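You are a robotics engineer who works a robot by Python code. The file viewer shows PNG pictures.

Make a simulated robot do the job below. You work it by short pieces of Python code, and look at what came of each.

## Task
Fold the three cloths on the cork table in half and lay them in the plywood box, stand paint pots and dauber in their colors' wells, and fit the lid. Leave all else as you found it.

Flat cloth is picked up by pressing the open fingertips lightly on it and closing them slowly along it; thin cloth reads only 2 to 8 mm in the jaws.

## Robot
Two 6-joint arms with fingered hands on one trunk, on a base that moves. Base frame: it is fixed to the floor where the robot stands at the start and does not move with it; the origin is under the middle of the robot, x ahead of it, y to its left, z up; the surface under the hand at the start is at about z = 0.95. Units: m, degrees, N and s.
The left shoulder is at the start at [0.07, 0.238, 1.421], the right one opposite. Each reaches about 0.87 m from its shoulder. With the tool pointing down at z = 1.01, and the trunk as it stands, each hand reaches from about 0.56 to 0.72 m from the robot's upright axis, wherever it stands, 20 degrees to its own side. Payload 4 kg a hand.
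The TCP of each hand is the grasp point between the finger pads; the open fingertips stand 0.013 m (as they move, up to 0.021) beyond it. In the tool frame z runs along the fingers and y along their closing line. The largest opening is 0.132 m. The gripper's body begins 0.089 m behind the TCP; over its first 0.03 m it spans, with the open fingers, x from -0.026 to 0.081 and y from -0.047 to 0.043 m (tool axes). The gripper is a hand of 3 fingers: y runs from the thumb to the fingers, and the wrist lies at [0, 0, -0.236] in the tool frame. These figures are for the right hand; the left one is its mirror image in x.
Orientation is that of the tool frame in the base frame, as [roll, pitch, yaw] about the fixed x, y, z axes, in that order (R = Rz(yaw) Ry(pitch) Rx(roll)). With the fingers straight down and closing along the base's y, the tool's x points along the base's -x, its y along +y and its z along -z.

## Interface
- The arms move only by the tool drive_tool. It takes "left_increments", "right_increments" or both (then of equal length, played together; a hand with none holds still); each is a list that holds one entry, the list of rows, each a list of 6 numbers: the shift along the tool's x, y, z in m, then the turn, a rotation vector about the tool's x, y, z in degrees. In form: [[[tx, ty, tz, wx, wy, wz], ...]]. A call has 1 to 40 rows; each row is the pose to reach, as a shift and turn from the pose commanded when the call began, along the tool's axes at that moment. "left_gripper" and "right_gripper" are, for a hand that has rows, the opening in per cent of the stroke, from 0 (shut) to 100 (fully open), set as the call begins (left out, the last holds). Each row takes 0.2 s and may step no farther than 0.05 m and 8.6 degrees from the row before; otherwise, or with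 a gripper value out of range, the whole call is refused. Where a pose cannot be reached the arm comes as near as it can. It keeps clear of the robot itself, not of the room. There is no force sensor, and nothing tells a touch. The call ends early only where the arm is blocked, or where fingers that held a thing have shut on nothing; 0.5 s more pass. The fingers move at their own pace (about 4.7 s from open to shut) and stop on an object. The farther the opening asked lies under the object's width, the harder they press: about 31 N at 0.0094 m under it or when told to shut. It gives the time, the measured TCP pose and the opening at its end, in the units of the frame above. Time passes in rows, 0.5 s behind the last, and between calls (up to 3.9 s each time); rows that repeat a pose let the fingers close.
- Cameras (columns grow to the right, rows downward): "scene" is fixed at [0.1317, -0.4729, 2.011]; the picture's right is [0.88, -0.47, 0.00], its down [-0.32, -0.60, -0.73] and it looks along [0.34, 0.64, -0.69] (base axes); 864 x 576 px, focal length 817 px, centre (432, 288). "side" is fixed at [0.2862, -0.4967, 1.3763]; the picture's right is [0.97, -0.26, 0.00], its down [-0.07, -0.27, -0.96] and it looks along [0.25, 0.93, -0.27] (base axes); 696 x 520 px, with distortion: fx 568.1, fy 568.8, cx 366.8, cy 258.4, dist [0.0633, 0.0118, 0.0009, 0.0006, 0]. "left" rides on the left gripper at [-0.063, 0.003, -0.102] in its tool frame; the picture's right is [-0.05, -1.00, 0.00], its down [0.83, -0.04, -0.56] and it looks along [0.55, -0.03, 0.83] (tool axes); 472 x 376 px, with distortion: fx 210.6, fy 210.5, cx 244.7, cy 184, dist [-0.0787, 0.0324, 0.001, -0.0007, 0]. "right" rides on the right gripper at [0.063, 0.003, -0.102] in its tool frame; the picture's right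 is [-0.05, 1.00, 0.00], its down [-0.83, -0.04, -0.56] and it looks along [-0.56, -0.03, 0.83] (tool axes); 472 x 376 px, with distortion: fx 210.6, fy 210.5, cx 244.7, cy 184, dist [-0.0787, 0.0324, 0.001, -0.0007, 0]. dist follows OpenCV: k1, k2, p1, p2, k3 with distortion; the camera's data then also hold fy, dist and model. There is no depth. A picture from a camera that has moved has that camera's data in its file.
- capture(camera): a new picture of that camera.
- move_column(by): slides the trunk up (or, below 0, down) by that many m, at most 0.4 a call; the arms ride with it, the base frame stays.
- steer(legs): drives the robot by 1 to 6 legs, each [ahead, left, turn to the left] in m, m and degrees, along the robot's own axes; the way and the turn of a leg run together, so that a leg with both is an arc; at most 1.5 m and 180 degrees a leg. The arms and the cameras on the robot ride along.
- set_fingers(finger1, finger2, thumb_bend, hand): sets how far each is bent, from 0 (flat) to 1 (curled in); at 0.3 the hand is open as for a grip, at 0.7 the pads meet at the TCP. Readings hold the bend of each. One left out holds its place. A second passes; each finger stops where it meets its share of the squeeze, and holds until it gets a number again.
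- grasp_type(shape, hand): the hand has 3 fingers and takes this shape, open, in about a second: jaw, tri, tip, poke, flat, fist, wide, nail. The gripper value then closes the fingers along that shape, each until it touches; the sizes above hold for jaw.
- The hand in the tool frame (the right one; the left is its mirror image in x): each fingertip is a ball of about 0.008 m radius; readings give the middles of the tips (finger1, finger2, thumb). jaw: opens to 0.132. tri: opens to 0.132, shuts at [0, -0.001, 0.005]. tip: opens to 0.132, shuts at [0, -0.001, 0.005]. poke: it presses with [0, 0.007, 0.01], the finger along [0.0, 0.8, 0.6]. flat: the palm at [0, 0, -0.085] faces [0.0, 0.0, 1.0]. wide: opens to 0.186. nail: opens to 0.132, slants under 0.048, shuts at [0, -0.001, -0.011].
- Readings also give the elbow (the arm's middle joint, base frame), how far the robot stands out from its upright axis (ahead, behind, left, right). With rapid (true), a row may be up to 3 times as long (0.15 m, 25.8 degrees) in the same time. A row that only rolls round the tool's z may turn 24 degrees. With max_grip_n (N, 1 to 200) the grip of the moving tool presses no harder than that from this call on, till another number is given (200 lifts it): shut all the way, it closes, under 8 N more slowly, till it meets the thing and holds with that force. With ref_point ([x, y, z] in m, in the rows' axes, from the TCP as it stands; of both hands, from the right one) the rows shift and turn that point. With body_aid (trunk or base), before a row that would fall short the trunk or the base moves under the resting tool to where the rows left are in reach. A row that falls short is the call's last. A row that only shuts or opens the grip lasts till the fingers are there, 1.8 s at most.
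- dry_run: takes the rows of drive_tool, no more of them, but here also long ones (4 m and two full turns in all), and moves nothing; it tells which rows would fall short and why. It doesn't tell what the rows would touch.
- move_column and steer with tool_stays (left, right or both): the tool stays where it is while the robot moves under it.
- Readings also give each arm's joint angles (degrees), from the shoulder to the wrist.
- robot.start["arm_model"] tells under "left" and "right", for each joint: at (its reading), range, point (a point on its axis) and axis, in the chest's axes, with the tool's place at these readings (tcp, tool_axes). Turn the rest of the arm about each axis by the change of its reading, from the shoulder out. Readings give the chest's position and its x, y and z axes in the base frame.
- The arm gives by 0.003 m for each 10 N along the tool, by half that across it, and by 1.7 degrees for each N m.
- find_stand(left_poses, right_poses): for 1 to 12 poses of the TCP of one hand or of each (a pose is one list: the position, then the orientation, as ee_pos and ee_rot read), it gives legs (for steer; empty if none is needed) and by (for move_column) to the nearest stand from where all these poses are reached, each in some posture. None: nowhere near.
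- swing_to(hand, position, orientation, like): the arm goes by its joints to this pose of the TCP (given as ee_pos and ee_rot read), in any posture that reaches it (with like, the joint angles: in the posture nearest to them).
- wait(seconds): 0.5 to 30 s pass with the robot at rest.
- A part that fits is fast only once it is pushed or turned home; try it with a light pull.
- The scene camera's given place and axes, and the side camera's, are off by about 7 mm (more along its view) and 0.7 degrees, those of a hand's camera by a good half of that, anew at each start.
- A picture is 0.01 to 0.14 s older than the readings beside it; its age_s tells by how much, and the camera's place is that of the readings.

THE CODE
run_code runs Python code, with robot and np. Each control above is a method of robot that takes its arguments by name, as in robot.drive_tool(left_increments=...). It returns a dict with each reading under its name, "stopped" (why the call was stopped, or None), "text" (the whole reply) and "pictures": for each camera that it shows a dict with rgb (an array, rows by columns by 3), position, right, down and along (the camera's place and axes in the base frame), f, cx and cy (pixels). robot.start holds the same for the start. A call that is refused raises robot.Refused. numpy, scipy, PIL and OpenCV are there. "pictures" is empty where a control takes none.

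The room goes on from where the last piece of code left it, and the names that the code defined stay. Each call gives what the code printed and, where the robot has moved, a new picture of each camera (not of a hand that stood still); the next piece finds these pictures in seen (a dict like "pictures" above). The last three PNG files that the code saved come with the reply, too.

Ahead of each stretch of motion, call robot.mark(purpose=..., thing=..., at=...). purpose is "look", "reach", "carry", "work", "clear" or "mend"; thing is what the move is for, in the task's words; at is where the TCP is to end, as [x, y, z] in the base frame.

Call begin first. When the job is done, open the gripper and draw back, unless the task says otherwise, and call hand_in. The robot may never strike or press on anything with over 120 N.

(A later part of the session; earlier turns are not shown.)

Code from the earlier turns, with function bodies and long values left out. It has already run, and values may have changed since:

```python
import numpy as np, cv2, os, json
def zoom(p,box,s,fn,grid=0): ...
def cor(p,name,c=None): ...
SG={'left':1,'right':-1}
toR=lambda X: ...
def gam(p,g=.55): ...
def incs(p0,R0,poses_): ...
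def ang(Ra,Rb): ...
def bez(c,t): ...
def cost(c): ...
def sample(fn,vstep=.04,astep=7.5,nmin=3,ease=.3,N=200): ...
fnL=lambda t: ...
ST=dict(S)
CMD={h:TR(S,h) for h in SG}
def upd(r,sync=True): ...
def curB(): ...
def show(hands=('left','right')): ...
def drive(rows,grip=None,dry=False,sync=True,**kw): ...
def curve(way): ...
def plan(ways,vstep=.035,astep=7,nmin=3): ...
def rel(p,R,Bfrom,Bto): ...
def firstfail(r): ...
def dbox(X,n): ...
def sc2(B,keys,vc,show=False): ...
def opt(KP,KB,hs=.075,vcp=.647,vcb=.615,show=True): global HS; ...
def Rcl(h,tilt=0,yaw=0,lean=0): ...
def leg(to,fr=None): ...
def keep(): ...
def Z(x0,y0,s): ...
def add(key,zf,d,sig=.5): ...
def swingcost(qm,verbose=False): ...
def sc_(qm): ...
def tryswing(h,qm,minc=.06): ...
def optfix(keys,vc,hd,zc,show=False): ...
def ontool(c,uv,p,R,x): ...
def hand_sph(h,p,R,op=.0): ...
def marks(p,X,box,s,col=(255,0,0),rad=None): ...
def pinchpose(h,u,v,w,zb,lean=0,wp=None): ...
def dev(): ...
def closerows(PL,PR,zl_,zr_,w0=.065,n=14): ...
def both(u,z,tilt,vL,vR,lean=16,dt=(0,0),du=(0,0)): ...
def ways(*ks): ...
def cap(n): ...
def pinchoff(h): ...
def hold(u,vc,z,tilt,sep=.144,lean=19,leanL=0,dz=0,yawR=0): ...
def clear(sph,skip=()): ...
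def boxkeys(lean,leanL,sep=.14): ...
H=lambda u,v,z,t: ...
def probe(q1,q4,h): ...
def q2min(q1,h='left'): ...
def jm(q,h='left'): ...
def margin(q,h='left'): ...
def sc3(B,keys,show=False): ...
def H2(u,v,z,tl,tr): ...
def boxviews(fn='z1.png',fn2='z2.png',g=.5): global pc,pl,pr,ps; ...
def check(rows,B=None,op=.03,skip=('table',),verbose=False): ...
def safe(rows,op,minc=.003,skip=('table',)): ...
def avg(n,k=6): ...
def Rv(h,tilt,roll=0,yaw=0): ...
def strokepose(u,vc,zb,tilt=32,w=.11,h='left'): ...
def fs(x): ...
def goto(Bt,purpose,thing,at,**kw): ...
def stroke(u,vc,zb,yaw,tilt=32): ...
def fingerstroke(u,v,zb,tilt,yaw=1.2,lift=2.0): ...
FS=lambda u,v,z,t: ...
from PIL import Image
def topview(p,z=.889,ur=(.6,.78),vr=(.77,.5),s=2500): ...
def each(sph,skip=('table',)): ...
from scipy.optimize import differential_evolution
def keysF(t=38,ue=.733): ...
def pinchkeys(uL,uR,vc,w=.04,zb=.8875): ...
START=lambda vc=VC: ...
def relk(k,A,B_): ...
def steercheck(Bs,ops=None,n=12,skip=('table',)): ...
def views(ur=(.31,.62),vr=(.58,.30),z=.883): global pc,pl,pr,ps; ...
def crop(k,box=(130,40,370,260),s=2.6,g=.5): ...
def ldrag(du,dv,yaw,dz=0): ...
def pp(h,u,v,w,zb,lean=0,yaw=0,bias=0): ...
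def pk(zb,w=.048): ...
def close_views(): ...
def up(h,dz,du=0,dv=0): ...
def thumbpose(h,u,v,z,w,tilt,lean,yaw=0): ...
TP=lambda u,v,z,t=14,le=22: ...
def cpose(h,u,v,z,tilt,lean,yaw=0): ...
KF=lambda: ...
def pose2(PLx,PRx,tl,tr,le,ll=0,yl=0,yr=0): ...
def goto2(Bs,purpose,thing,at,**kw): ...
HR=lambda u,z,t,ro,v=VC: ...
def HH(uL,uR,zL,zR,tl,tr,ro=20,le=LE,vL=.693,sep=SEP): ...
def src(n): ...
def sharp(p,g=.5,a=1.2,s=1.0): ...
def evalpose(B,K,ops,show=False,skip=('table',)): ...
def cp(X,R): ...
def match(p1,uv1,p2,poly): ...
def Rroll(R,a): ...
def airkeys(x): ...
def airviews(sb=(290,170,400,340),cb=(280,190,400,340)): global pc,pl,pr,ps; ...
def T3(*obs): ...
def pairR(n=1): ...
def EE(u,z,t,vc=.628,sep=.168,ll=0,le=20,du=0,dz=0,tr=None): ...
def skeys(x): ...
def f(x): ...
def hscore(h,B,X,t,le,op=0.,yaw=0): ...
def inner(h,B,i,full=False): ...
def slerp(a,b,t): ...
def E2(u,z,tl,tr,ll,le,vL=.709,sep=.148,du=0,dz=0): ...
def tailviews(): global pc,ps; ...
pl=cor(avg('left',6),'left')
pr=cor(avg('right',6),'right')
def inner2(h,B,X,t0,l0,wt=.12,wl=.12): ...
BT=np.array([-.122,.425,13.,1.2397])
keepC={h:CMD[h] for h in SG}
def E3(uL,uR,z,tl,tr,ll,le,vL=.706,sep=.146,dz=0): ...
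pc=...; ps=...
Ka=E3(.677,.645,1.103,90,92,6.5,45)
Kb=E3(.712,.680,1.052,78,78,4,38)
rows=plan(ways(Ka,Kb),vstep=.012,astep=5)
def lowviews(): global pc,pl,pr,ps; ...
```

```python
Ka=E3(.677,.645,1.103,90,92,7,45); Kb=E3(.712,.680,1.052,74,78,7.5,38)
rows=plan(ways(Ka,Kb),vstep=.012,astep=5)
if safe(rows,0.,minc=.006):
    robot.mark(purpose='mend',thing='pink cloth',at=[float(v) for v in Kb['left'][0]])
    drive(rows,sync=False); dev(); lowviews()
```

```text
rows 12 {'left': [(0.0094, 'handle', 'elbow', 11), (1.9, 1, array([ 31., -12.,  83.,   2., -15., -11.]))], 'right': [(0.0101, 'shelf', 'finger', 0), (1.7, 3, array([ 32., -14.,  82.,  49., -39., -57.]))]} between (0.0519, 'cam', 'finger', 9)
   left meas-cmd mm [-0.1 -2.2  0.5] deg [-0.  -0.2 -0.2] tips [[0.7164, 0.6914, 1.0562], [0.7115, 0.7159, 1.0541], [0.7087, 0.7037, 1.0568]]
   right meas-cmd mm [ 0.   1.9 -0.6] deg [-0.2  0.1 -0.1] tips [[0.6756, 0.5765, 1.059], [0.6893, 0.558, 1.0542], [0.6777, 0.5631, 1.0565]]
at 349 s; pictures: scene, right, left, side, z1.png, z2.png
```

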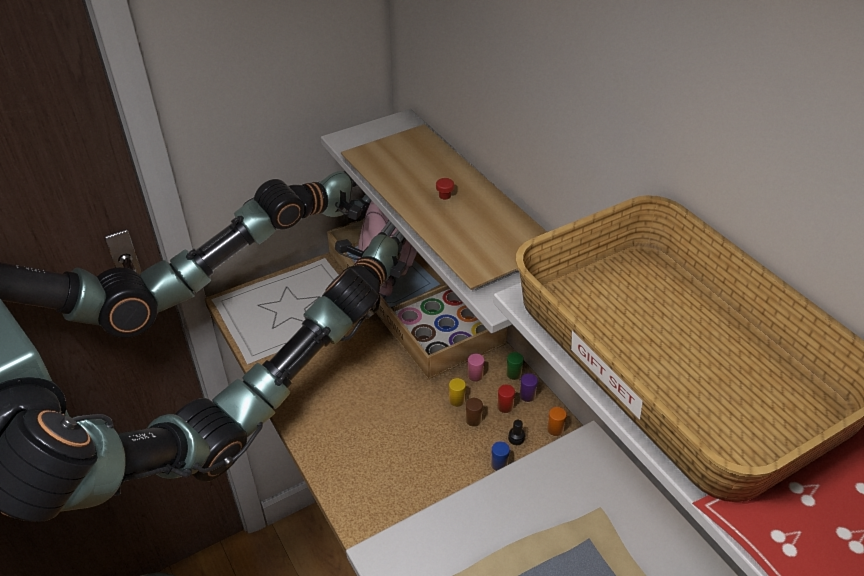

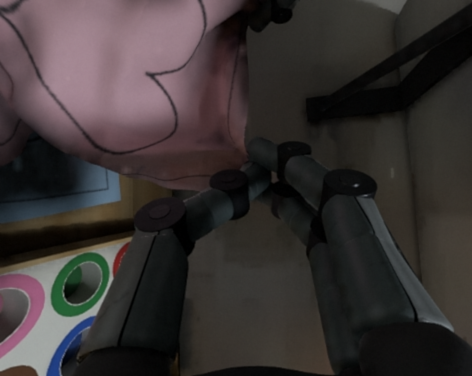

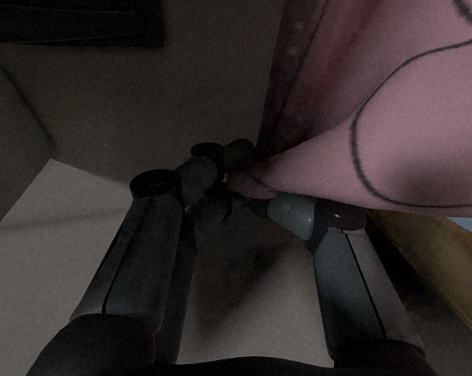

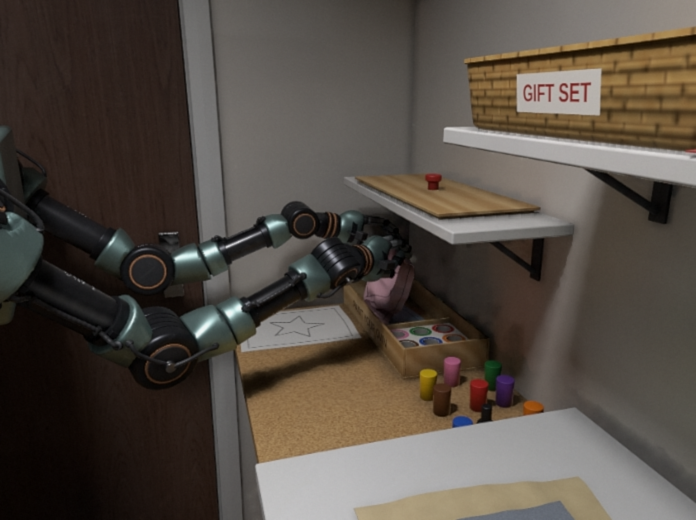

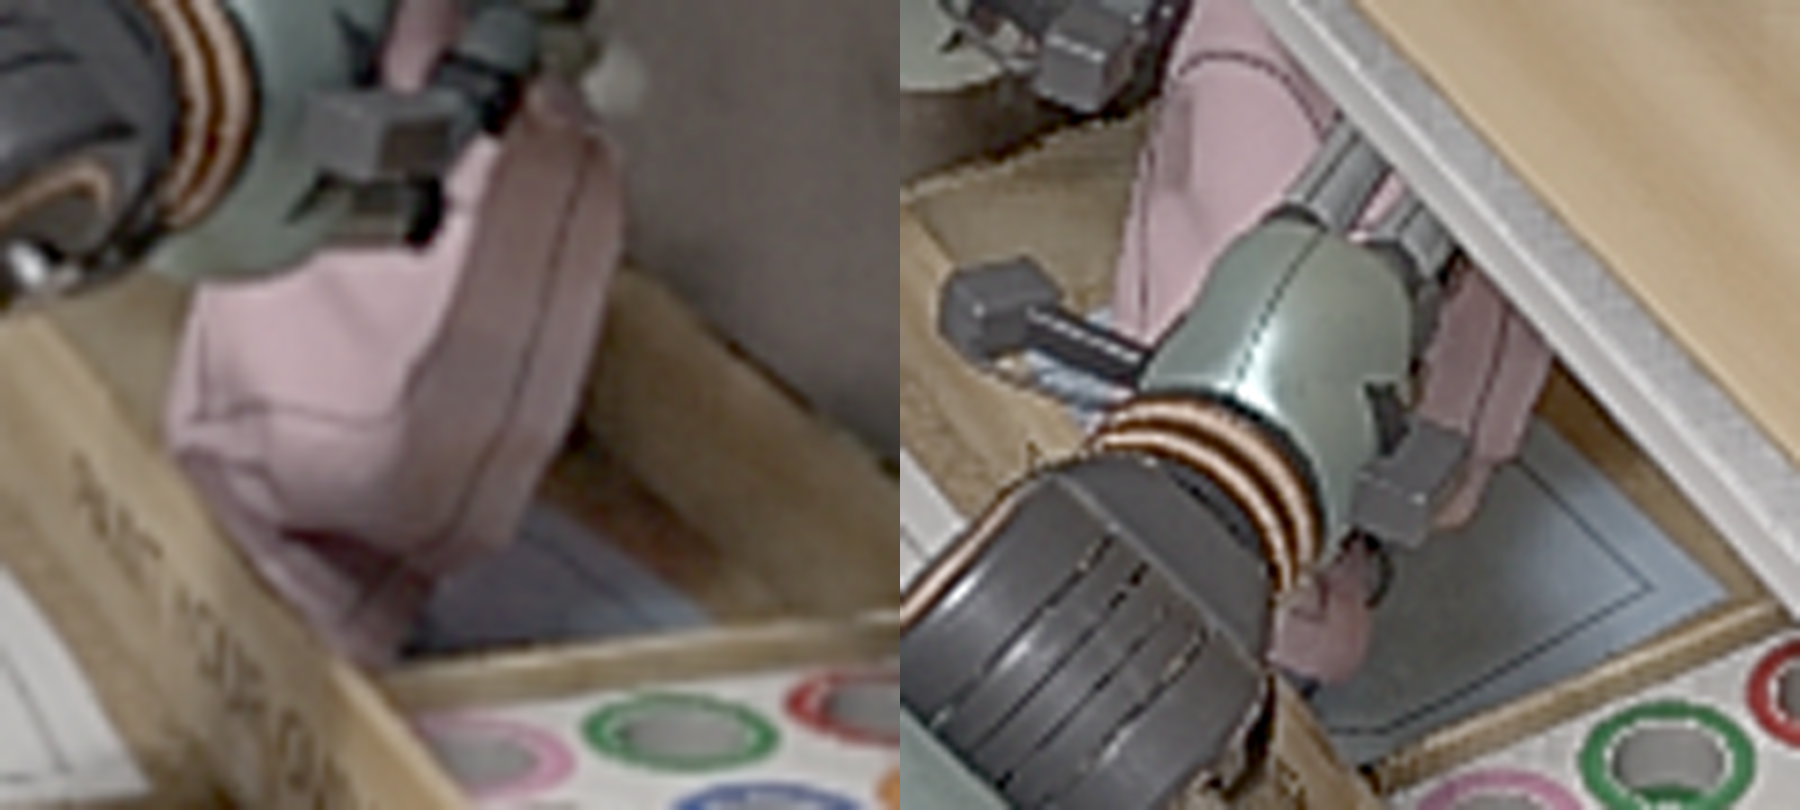

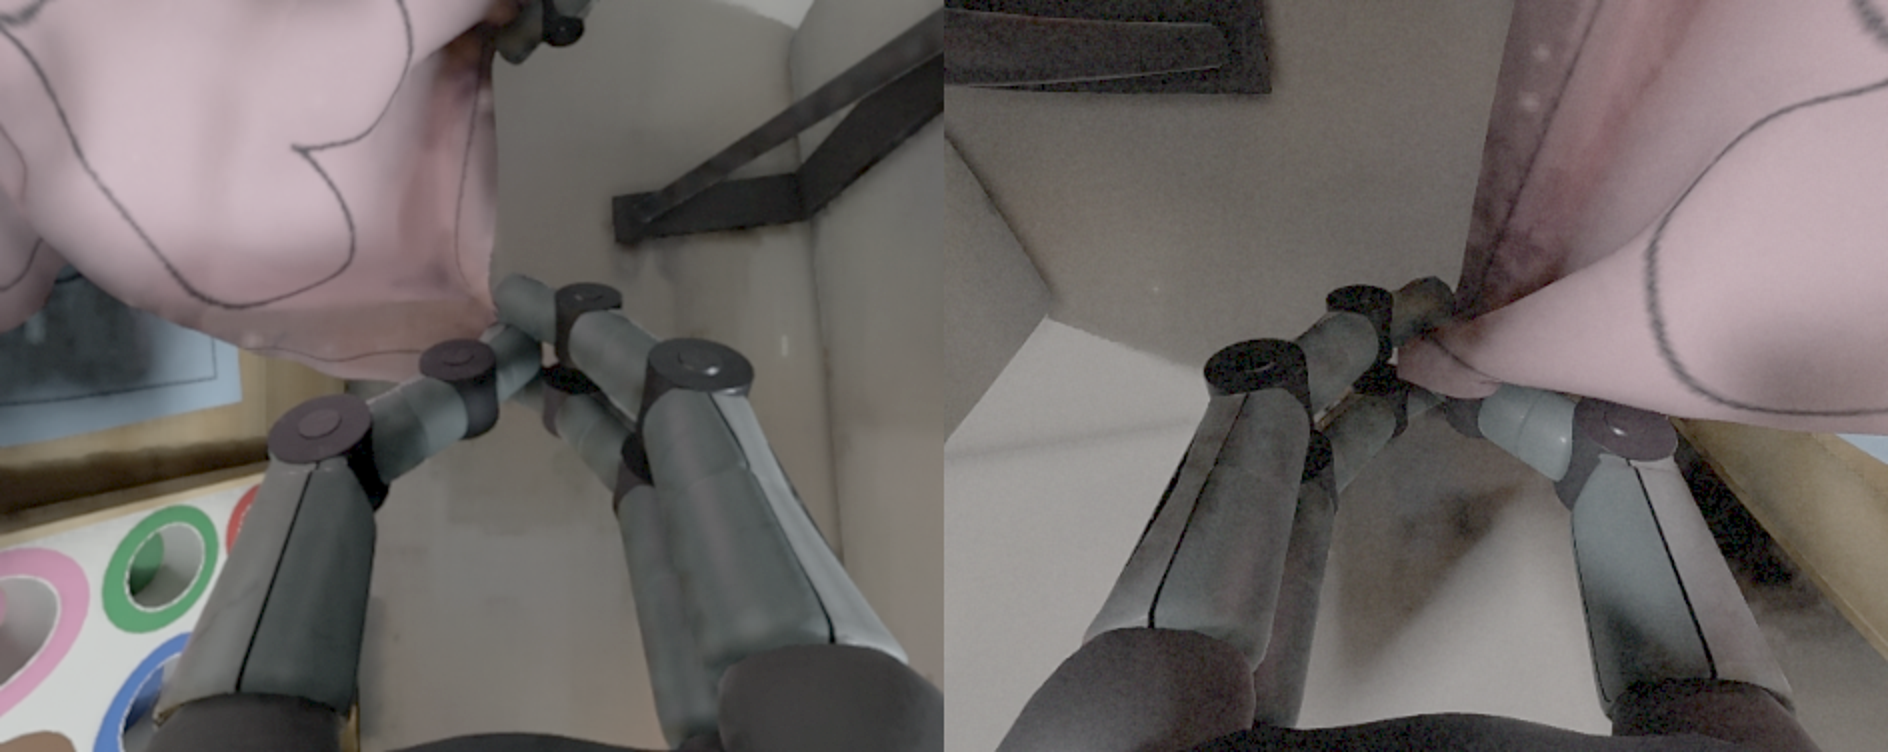

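```python
for t,l in[(80,4),(80,7),(86,6),(86,8),(74,6)]: print(t,l,hscore('left',curB(),[.748,.706,1.083],t,l))
Kc=E3(.748,.735,1.083,82,84,6.5,32)
rows=plan(ways(Kc),vstep=.012,astep=5)
if safe(rows,0.,minc=.006):
    robot.mark(purpose='mend',thing='pink cloth',at=[float(v) for v in Kc['left'][0]])
    drive(rows,sync=False); dev(); lowviews()
```

```text
80 4 5.7
80 7 9.36
86 6 4.920000000000001
86 8 7.680000000000001
74 6 9.12
  rows 9 {'left': [(0.008, 'handle', 'elbow', 3), (5.8, 0, array([ 46., -12.,  63., -14., -35.,   3.]))], 'right': [(0.0277, 'back', 'tip', 8), (2.2, 0, array([ 37., -15.,  72.,  27., -37., -30.]))]} between (0.0427, 'cam', 'cam', 8)
   left meas-cmd mm [ 0.8 -0.8  0.5] deg [ 0.  -0.2  0.2] tips [[0.7527, 0.6928, 1.0878], [0.7479, 0.7169, 1.0836], [0.745, 0.7052, 1.0872]]
   right meas-cmd mm [ 0.4  1.7 -0.7] deg [-0.3 -0.2  0.1] tips [[0.7313, 0.5739, 1.0892], [0.7435, 0.554, 1.0861], [0.7323, 0.5602, 1.0871]]
at 353 s; pictures: scene, right, left, side, z1.png, z2.png
```

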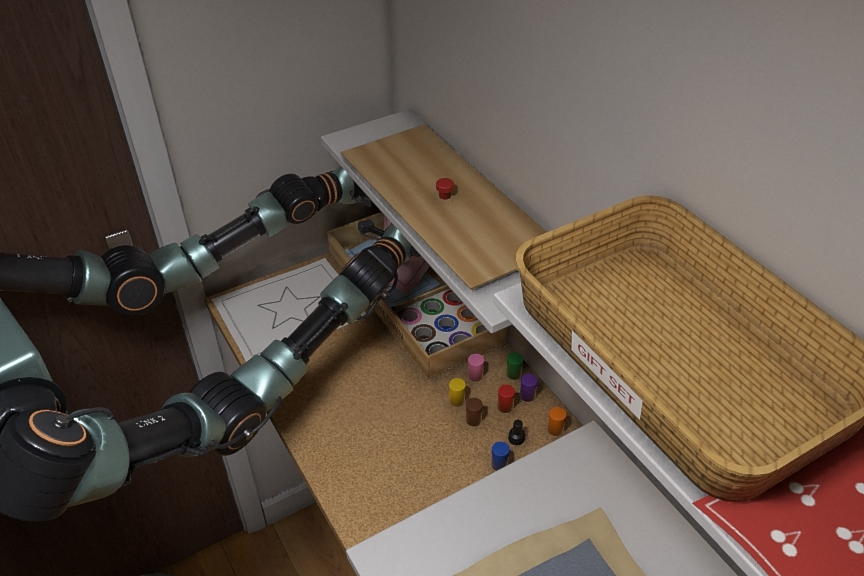

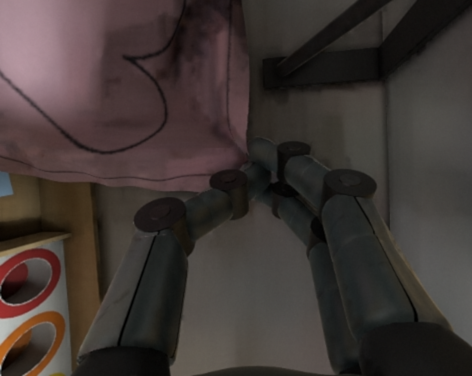

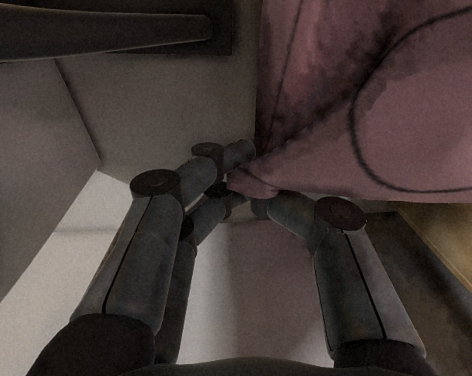

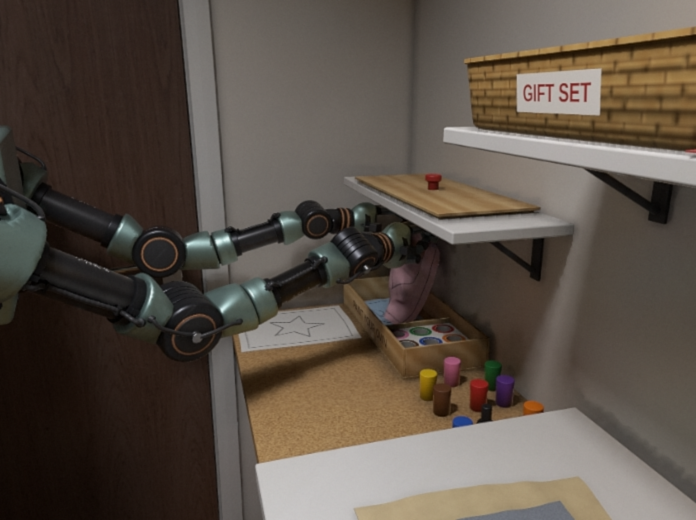

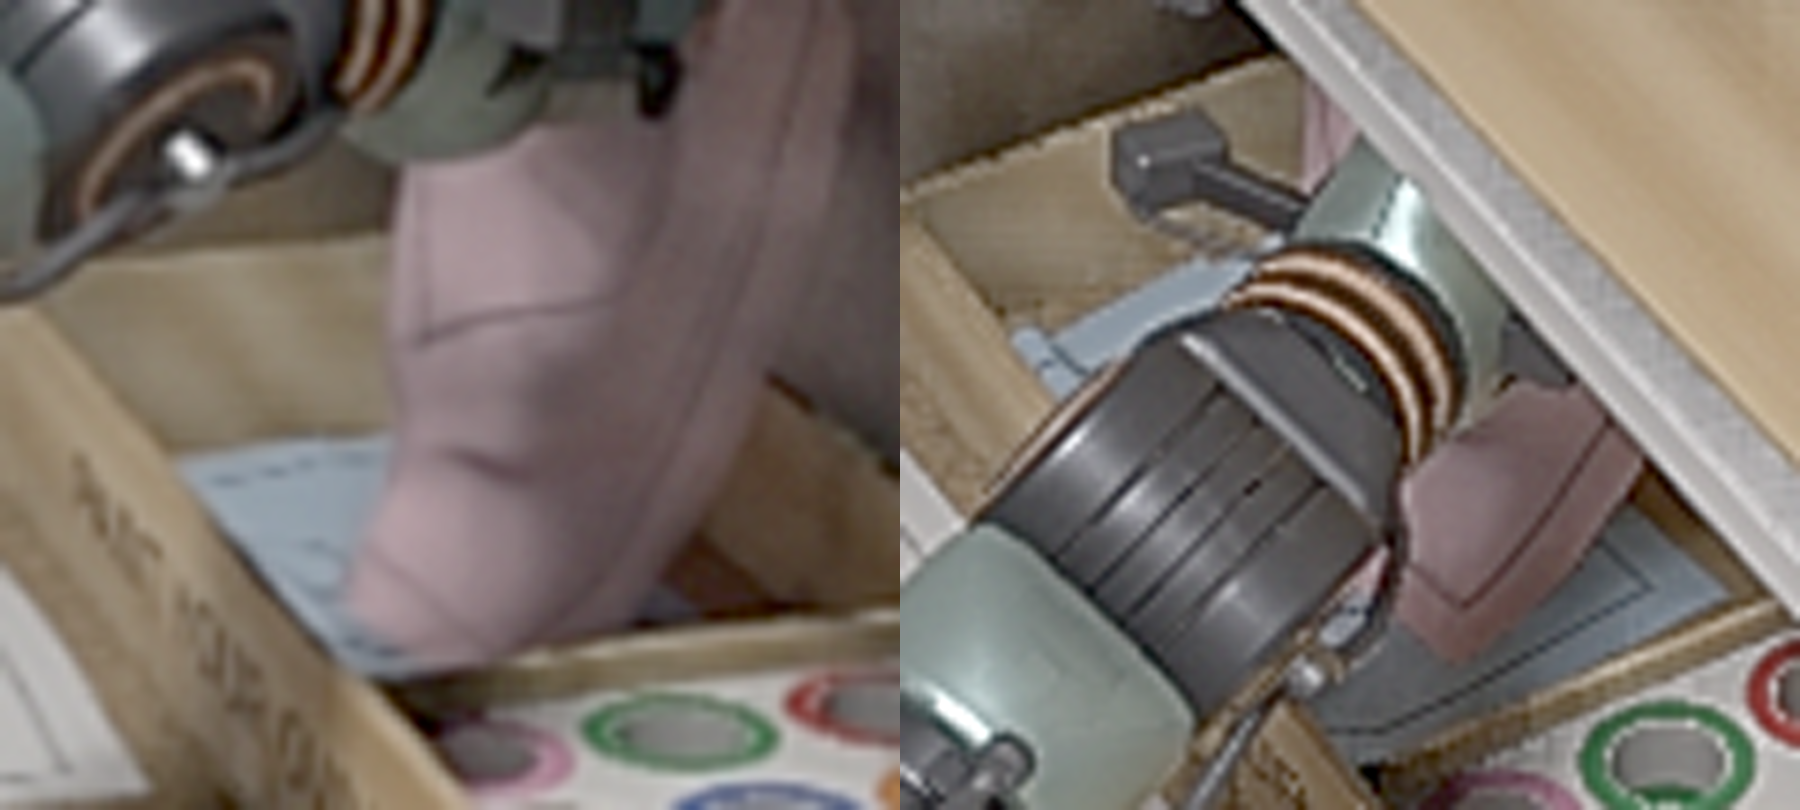

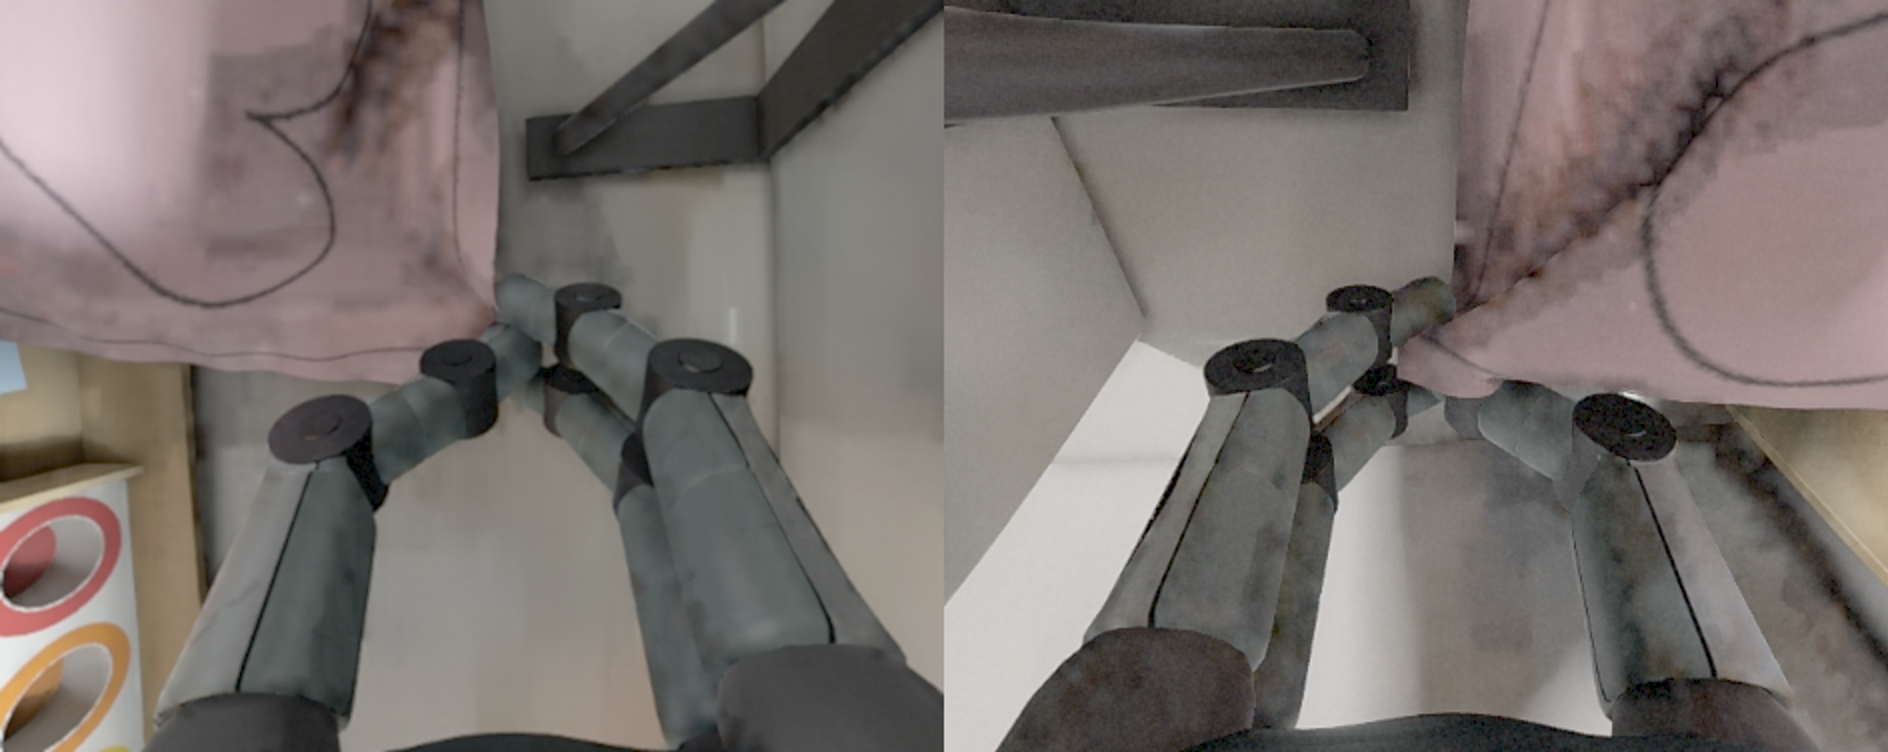

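```python
def TK(u,z,t,ll,le,vc=.40,sep=.15,tr=None,du=0):
    return {'left':cp([u+du/2,vc+sep/2,z],Rcl('left',t,0,ll)),'right':cp([u-du/2,vc-sep/2,z],Rcl('right',t if tr is None else tr,0,le))}
def tkeys(x):
    vc=x[4]
    return [TK(.298,1.03,45,-30,24,vc),TK(.50,.965,62,-32,14,vc),TK(.42,.99,50,-28,18,vc),TK(.325,.90,40,-22,24,vc),TK(.322,.884,45,x[5],x[6],vc,.165),TK(.38,1.06,50,x[5],x[6],vc,.165)]
def f(x): return -min(min(evalpose(x[:4],K,{'left':.02,'right':.02}) for K in tkeys(x)),9)-25*x[0]-.12*x[5]+.06*x[6]+5*abs(x[3]-1.24)
r_=differential_evolution(f,[(-.45,-.2),(.25,.45),(-5,20),(1.1,1.35),(.36,.42),(-20,2),(18,36)],seed=4,maxiter=35,popsize=9,tol=1e-3,polish=False)
xT=r_.x; print(xT.round(3),-r_.fun)
for K in tkeys(xT): print(evalpose(xT[:4],K,{'left':.02,'right':.02},True))
pl=cap('left'); zoom(gam(ps,.5),(200,300,400,520),4.5,'z1.png',20)
```

```text
[ -0.383   0.372  -0.602   1.105   0.388 -16.556  25.61 ] -4.765991417730208
   left [0.295 0.466 1.033] [  48.   -3.  103.   26. -104.    9.] 11.2 {}
   right [0.295 0.312 1.033] [  51.  -17.   98.    9. -103.    2.] 11.0 {}
   between (0.0955, 'cam', 'cam')
11.04817674808034
   left [0.497 0.466 0.967] [ 62.   0.  47.  38. -53. -23.] 14.7 {}
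   right [0.496 0.312 0.967] [ 65. -14.  43.   3. -47.  -3.] 12.6 {}
   between (0.0783, 'cam', 'cam')
12.635836264817733
   left [0.417 0.466 0.993] [ 56.  -2.  74.  24. -80.  -2.] 28.0 {}
   right [0.417 0.312 0.993] [ 59. -15.  67.   6. -77.  -1.] 22.6 {}
   between (0.078, 'cam', 'cam')
22.557623761615503
   left [0.322 0.465 0.903] [ 38.  -8.  96.  12. -93.   3.] 22.0 {}
   right [0.322 0.312 0.903] [ 41. -15.  88.  11. -90.  -2.] 9.5 {}
   between (0.0778, 'cam', 'cam')
9.48206233198612
   left [0.319 0.472 0.887] [ 32. -12. 100.   3. -87.  -1.] 9.2 {}
   right [0.319 0.304 0.887] [ 36. -14.  92.  14. -84.  -6.] 9.2 {}
   between (0.0846, 'cam', 'cam')
9.23305770984887
   left [0.377 0.472 1.063] [ 59.  -9.  86.   6. -94.   4.] 20.7 {}
   right [0.377 0.304 1.063] [ 61. -11.  77.  17. -89.  -0.] 26.2 {}
   between (0.0846, 'cam', 'cam')
20.680714374819203
at 354 s; pictures: z1.png
```

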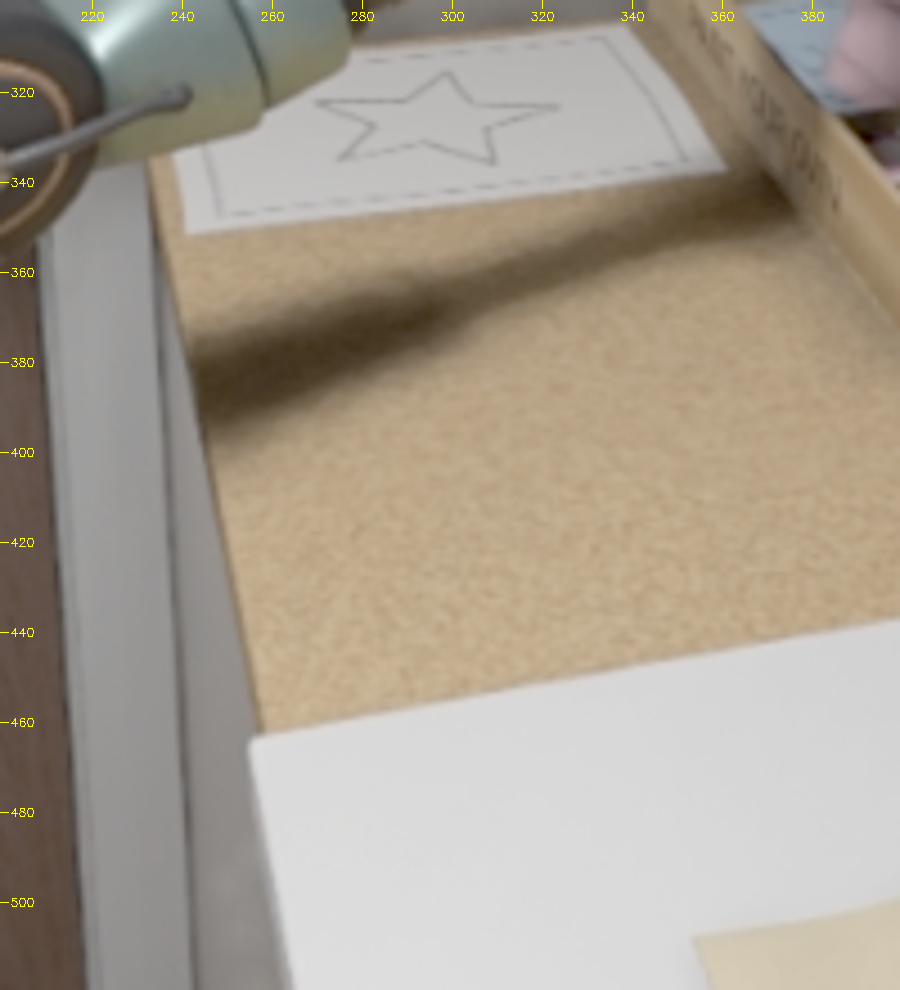

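```python
def tkeys(x):
    vc=x[4]
    return [TK(.298,1.03,45,-24,32,vc),TK(.50,.965,62,-28,22,vc),TK(.42,.99,50,-24,26,vc),TK(.325,.90,40,-15,32,vc),TK(.322,.884,45,-8,35,vc,.165),TK(.38,1.02,50,-8,35,vc,.165)]
def f(x): return -min(min(evalpose(x[:4],K,{'left':.02,'right':.02}) for K in tkeys(x)),9)-25*x[0]+8*abs(x[3]-1.24)
r_=differential_evolution(f,[(-.45,-.2),(.2,.45),(-5,20),(1.08,1.25),(.38,.42)],seed=4,maxiter=35,popsize=10,tol=1e-3,polish=False)
xT=r_.x; print(xT.round(3),-r_.fun)
for K in tkeys(xT): print(evalpose(xT[:4],K,{'left':.02,'right':.02},True))
```

```text
[-0.384  0.325  2.186  1.113  0.399] -1.6365222307979561
   left [0.295 0.475 1.033] [  49.   -1.  102.   24. -104.    6.] 10.6 {}
   right [0.295 0.321 1.033] [ 49. -18.  97.  15. -99.   3.] 9.0 {}
   between (0.0999, 'cam', 'cam')
9.029764608518946
   left [0.496 0.476 0.967] [ 64.   1.  43.  38. -52. -26.] 12.6 {}
   right [0.496 0.322 0.967] [ 66. -13.  39.  13. -44.  -9.] 10.6 {}
   between (0.0867, 'cam', 'cam')
10.553186751756588
   left [0.417 0.475 0.993] [ 56.  -1.  72.  24. -79.  -5.] 26.8 {}
   right [0.417 0.322 0.993] [ 58. -14.  65.  13. -74.  -2.] 23.7 {}
   between (0.0866, 'cam', 'cam')
23.74492677464456
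   left [0.322 0.475 0.903] [ 39.  -7.  94.   8. -93.   0.] 22.0 {}
   right [0.322 0.321 0.903] [ 40. -15.  86.  17. -86.  -1.] 9.8 {}
   between (0.0804, 'cam', 'cam')
9.77700683236857
   left [0.319 0.482 0.887] [ 33. -12.  98.  -4. -87.  -2.] 9.0 {}
   right [0.319 0.313 0.887] [ 35. -12.  88.  23. -81.  -7.] 12.3 {}
   between (0.0876, 'cam', 'cam')
8.988814371909365
   left [0.377 0.482 1.023] [ 54. -10.  86.  -2. -90.   1.] 24.9 {}
   right [0.377 0.313 1.022] [ 55. -11.  77.  25. -82.  -3.] 29.3 {}
   between (0.0876, 'cam', 'cam')
24.872381304797315
at 354 s; pictures: none, as the robot has not moved
```

```python
BE=np.array([-.39,.325,2.5,1.2397]); B=curB()
Bm=B+np.array([-.17,-.03,-1.,0])
print(steercheck([Bm,BE])); at=rel(*CMD['left'],B,BE)[0]; print(toR(at),toR(rel(*CMD['right'],B,BE)[0]))
keepC={h:CMD[h] for h in SG}; t_=ST['time']
r=goto2([Bm,BE],'mend','pink cloth',at); show(); print(r['text'][:300])
```

```text
steer {'left': (0.0137, 'handle', 'elbow', np.float64(0.0)), 'right': (0.0264, 'back', 'tip', np.float64(0.0))}
0.0137
[0.5061 0.4597 1.0836] [0.4675 0.317  1.0834]
[[-0.173  0.007 -1.   ]
 [-0.107 -0.058 -9.338]]
t 357.5 stopped None base [-0.4022, 0.3204, 2.6] chest [-0.3971  0.323   2.6078  1.2396]
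  left room [0.499  0.4586 1.0836] z-axis [ 0.989 -0.062 -0.134] y-axis [ 0.133 -0.024  0.991] open 0.0 q [ 52.9 -11.2  50.  -16.9 -21.2   8.9] tips [[-0.012, 0.0055, 0.0062], [0.0117, 0.0, 0.0051], [0.0001, 0.0039, -0.0001]]
  right room [0.4617 0.318  1.0819] z-axis [ 0.923  0.374 -0.091] y-axis [ 0.104 -0.015  0.995] open 0.0 q [ 47.3 -14.1  57.5  25.5 -24.6 -31.1] tips [[0.0123, 0.0065, 0.0067], [-0.0112, 0.0046, 0.0067], [0.0001, 0.0045, 0.0005]]
time: 357.5
left_ee_pos: [0.4794, 0.4791, 1.0836]
left_ee_rot: [97.7, -0.9, 88.7]
left_opening: 0.0
left_shape: jaw
left_bend: [0.71, 0.73, 0.72]
left_fingertips: [[-0.012, 0.0055, 0.0062], [0.0117, 0.0, 0.0051], [0.0001, 0.0039, -0.0001]]
left_joint angles: [52.9, -11.2, 0.0, 50.0, -16.9, -21.2, 8.
at 358 s; pictures: scene, right, left, side
```

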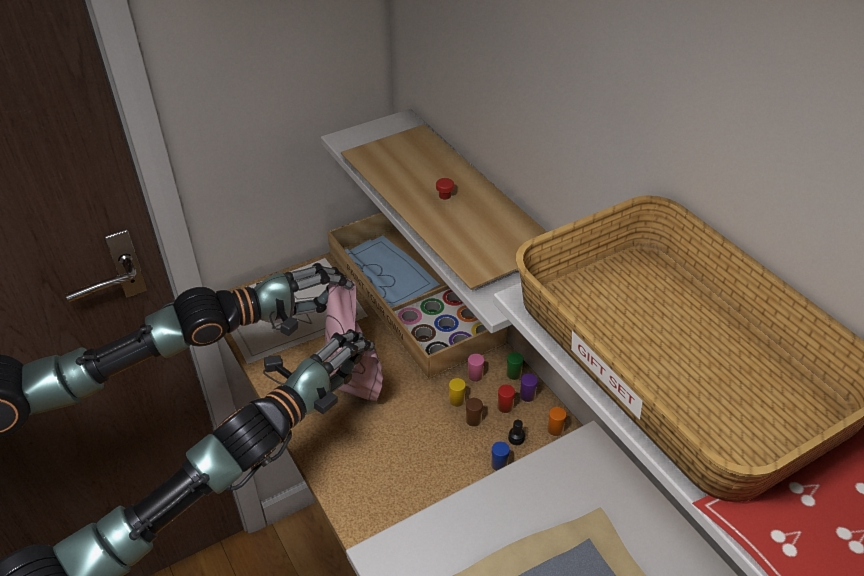

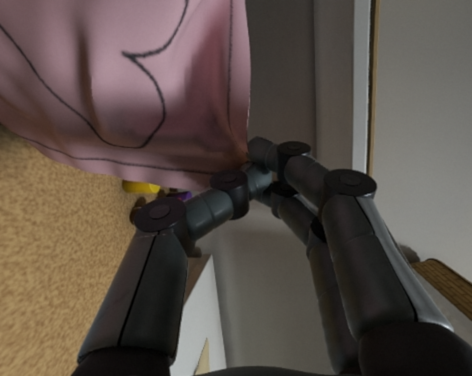

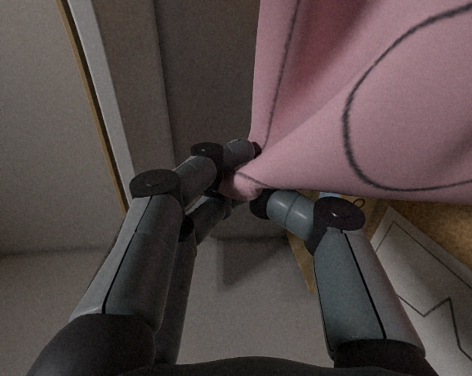

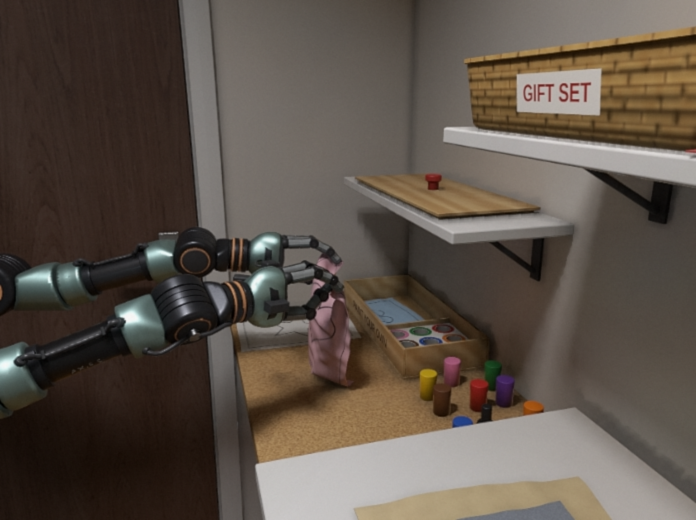

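```python
Ka=TK(.40,1.145,66,-14,29,.395,.144,du=.015); Kb=TK(.290,1.155,47,-26,31,.40,.144)
rows=plan(ways(Ka,Kb),vstep=.022,astep=6)
if safe(rows,0.,minc=.006):
    robot.mark(purpose='mend',thing='pink cloth',at=[float(v) for v in Kb['left'][0]])
    drive(rows,sync=False); dev()
    robot.mark(purpose='mend',thing='pink cloth',at=[float(v) for v in Kb['left'][0]-[0,0,.125]])
    z0=curB()[3]; r=robot.move_column(by=-.125); upd(r,False); dz=curB()[3]-z0; print(dz,r['stopped'])
    for h in SG: CMD[h]=(CMD[h][0]+[0,0,dz],CMD[h][1])
    dev(); show()
    ps=cor(avg('side',4),'side'); pc=cor(avg('scene',4),'scene'); pl=cap('left'); pr=cap('right')
    a=cv2.resize(sharp(ps,.5,.7)['rgb'][270:450,150:330],(900,900),interpolation=cv2.INTER_CUBIC); b=cv2.resize(sharp(pc,.5,.7)['rgb'][290:490,150:350],(900,900),interpolation=cv2.INTER_CUBIC)
    Image.fromarray(np.hstack([a,b])).save('z1.png')
    Image.fromarray(np.hstack([gam(pr,.5)['rgb'],gam(pl,.45)['rgb']])).resize((1888,752),Image.BICUBIC).save('z2.png')
```

```text
rows 14 {'left': [(0.115, 'shelf', 'tip', 0), (8.0, 2, array([ 49., -11.,  64.,  -5., -35.,  -2.]))], 'right': [(0.1414, 'shelf', 'tip', 1), (1.4, 13, array([ 47., -19.,  97.,  12., -97.,   2.]))]} between (0.0412, 'cam', 'cam', 0)
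   left meas-cmd mm [-1.  -1.5  1.4] deg [ 0.2 -0.1  0.2] tips [[0.2891, 0.4588, 1.1632], [0.2927, 0.4814, 1.1517], [0.288, 0.4728, 1.163]]
   right meas-cmd mm [-1.1 -1.5  0.4] deg [ 0.1 -0.2  0.2] tips [[0.29, 0.3381, 1.1633], [0.2976, 0.318, 1.1536], [0.2901, 0.3237, 1.1629]]
-0.1241000000000001 None
   left meas-cmd mm [-1.8 -1.3  1.3] deg [ 0.1 -0.2  0.1] tips [[0.289, 0.4585, 1.0391], [0.2919, 0.4816, 1.0275], [0.2872, 0.473, 1.0388]]
   right meas-cmd mm [-2.3 -1.4  0.5] deg [ 0.2 -0.3  0.2] tips [[0.2888, 0.3382, 1.0393], [0.2964, 0.3182, 1.0297], [0.2889, 0.3238, 1.0389]]
t 367.7 stopped None base [-0.4021, 0.3204, 2.6] chest [-0.399   0.3229  2.6135  1.1156]
  left room [0.2851 0.4727 1.035 ] z-axis [ 0.66  -0.436 -0.611] y-axis [ 0.679 -0.001  0.734] open 0.0 q [  48.3   -0.6  101.2   25.9 -101.1    5.1] tips [[-0.0127, 0.0057, 0.0062], [0.0124, -0.0009, 0.0052], [-0.0002, 0.0042, -0.0011]]
  right room [0.2848 0.3243 1.0341] z-axis [ 0.628  0.518 -0.58 ] y-axis [ 0.679 -0.     0.735] open 0.0 q [ 47.5 -18.4  97.3  12.8 -97.2   1.8] tips [[0.0123, 0.0065, 0.0067], [-0.0112, 0.0046, 0.0067], [-0.0002, 0.0063, -0.0005]]
at 368 s; pictures: scene, right, left, side, z1.png, z2.png
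```

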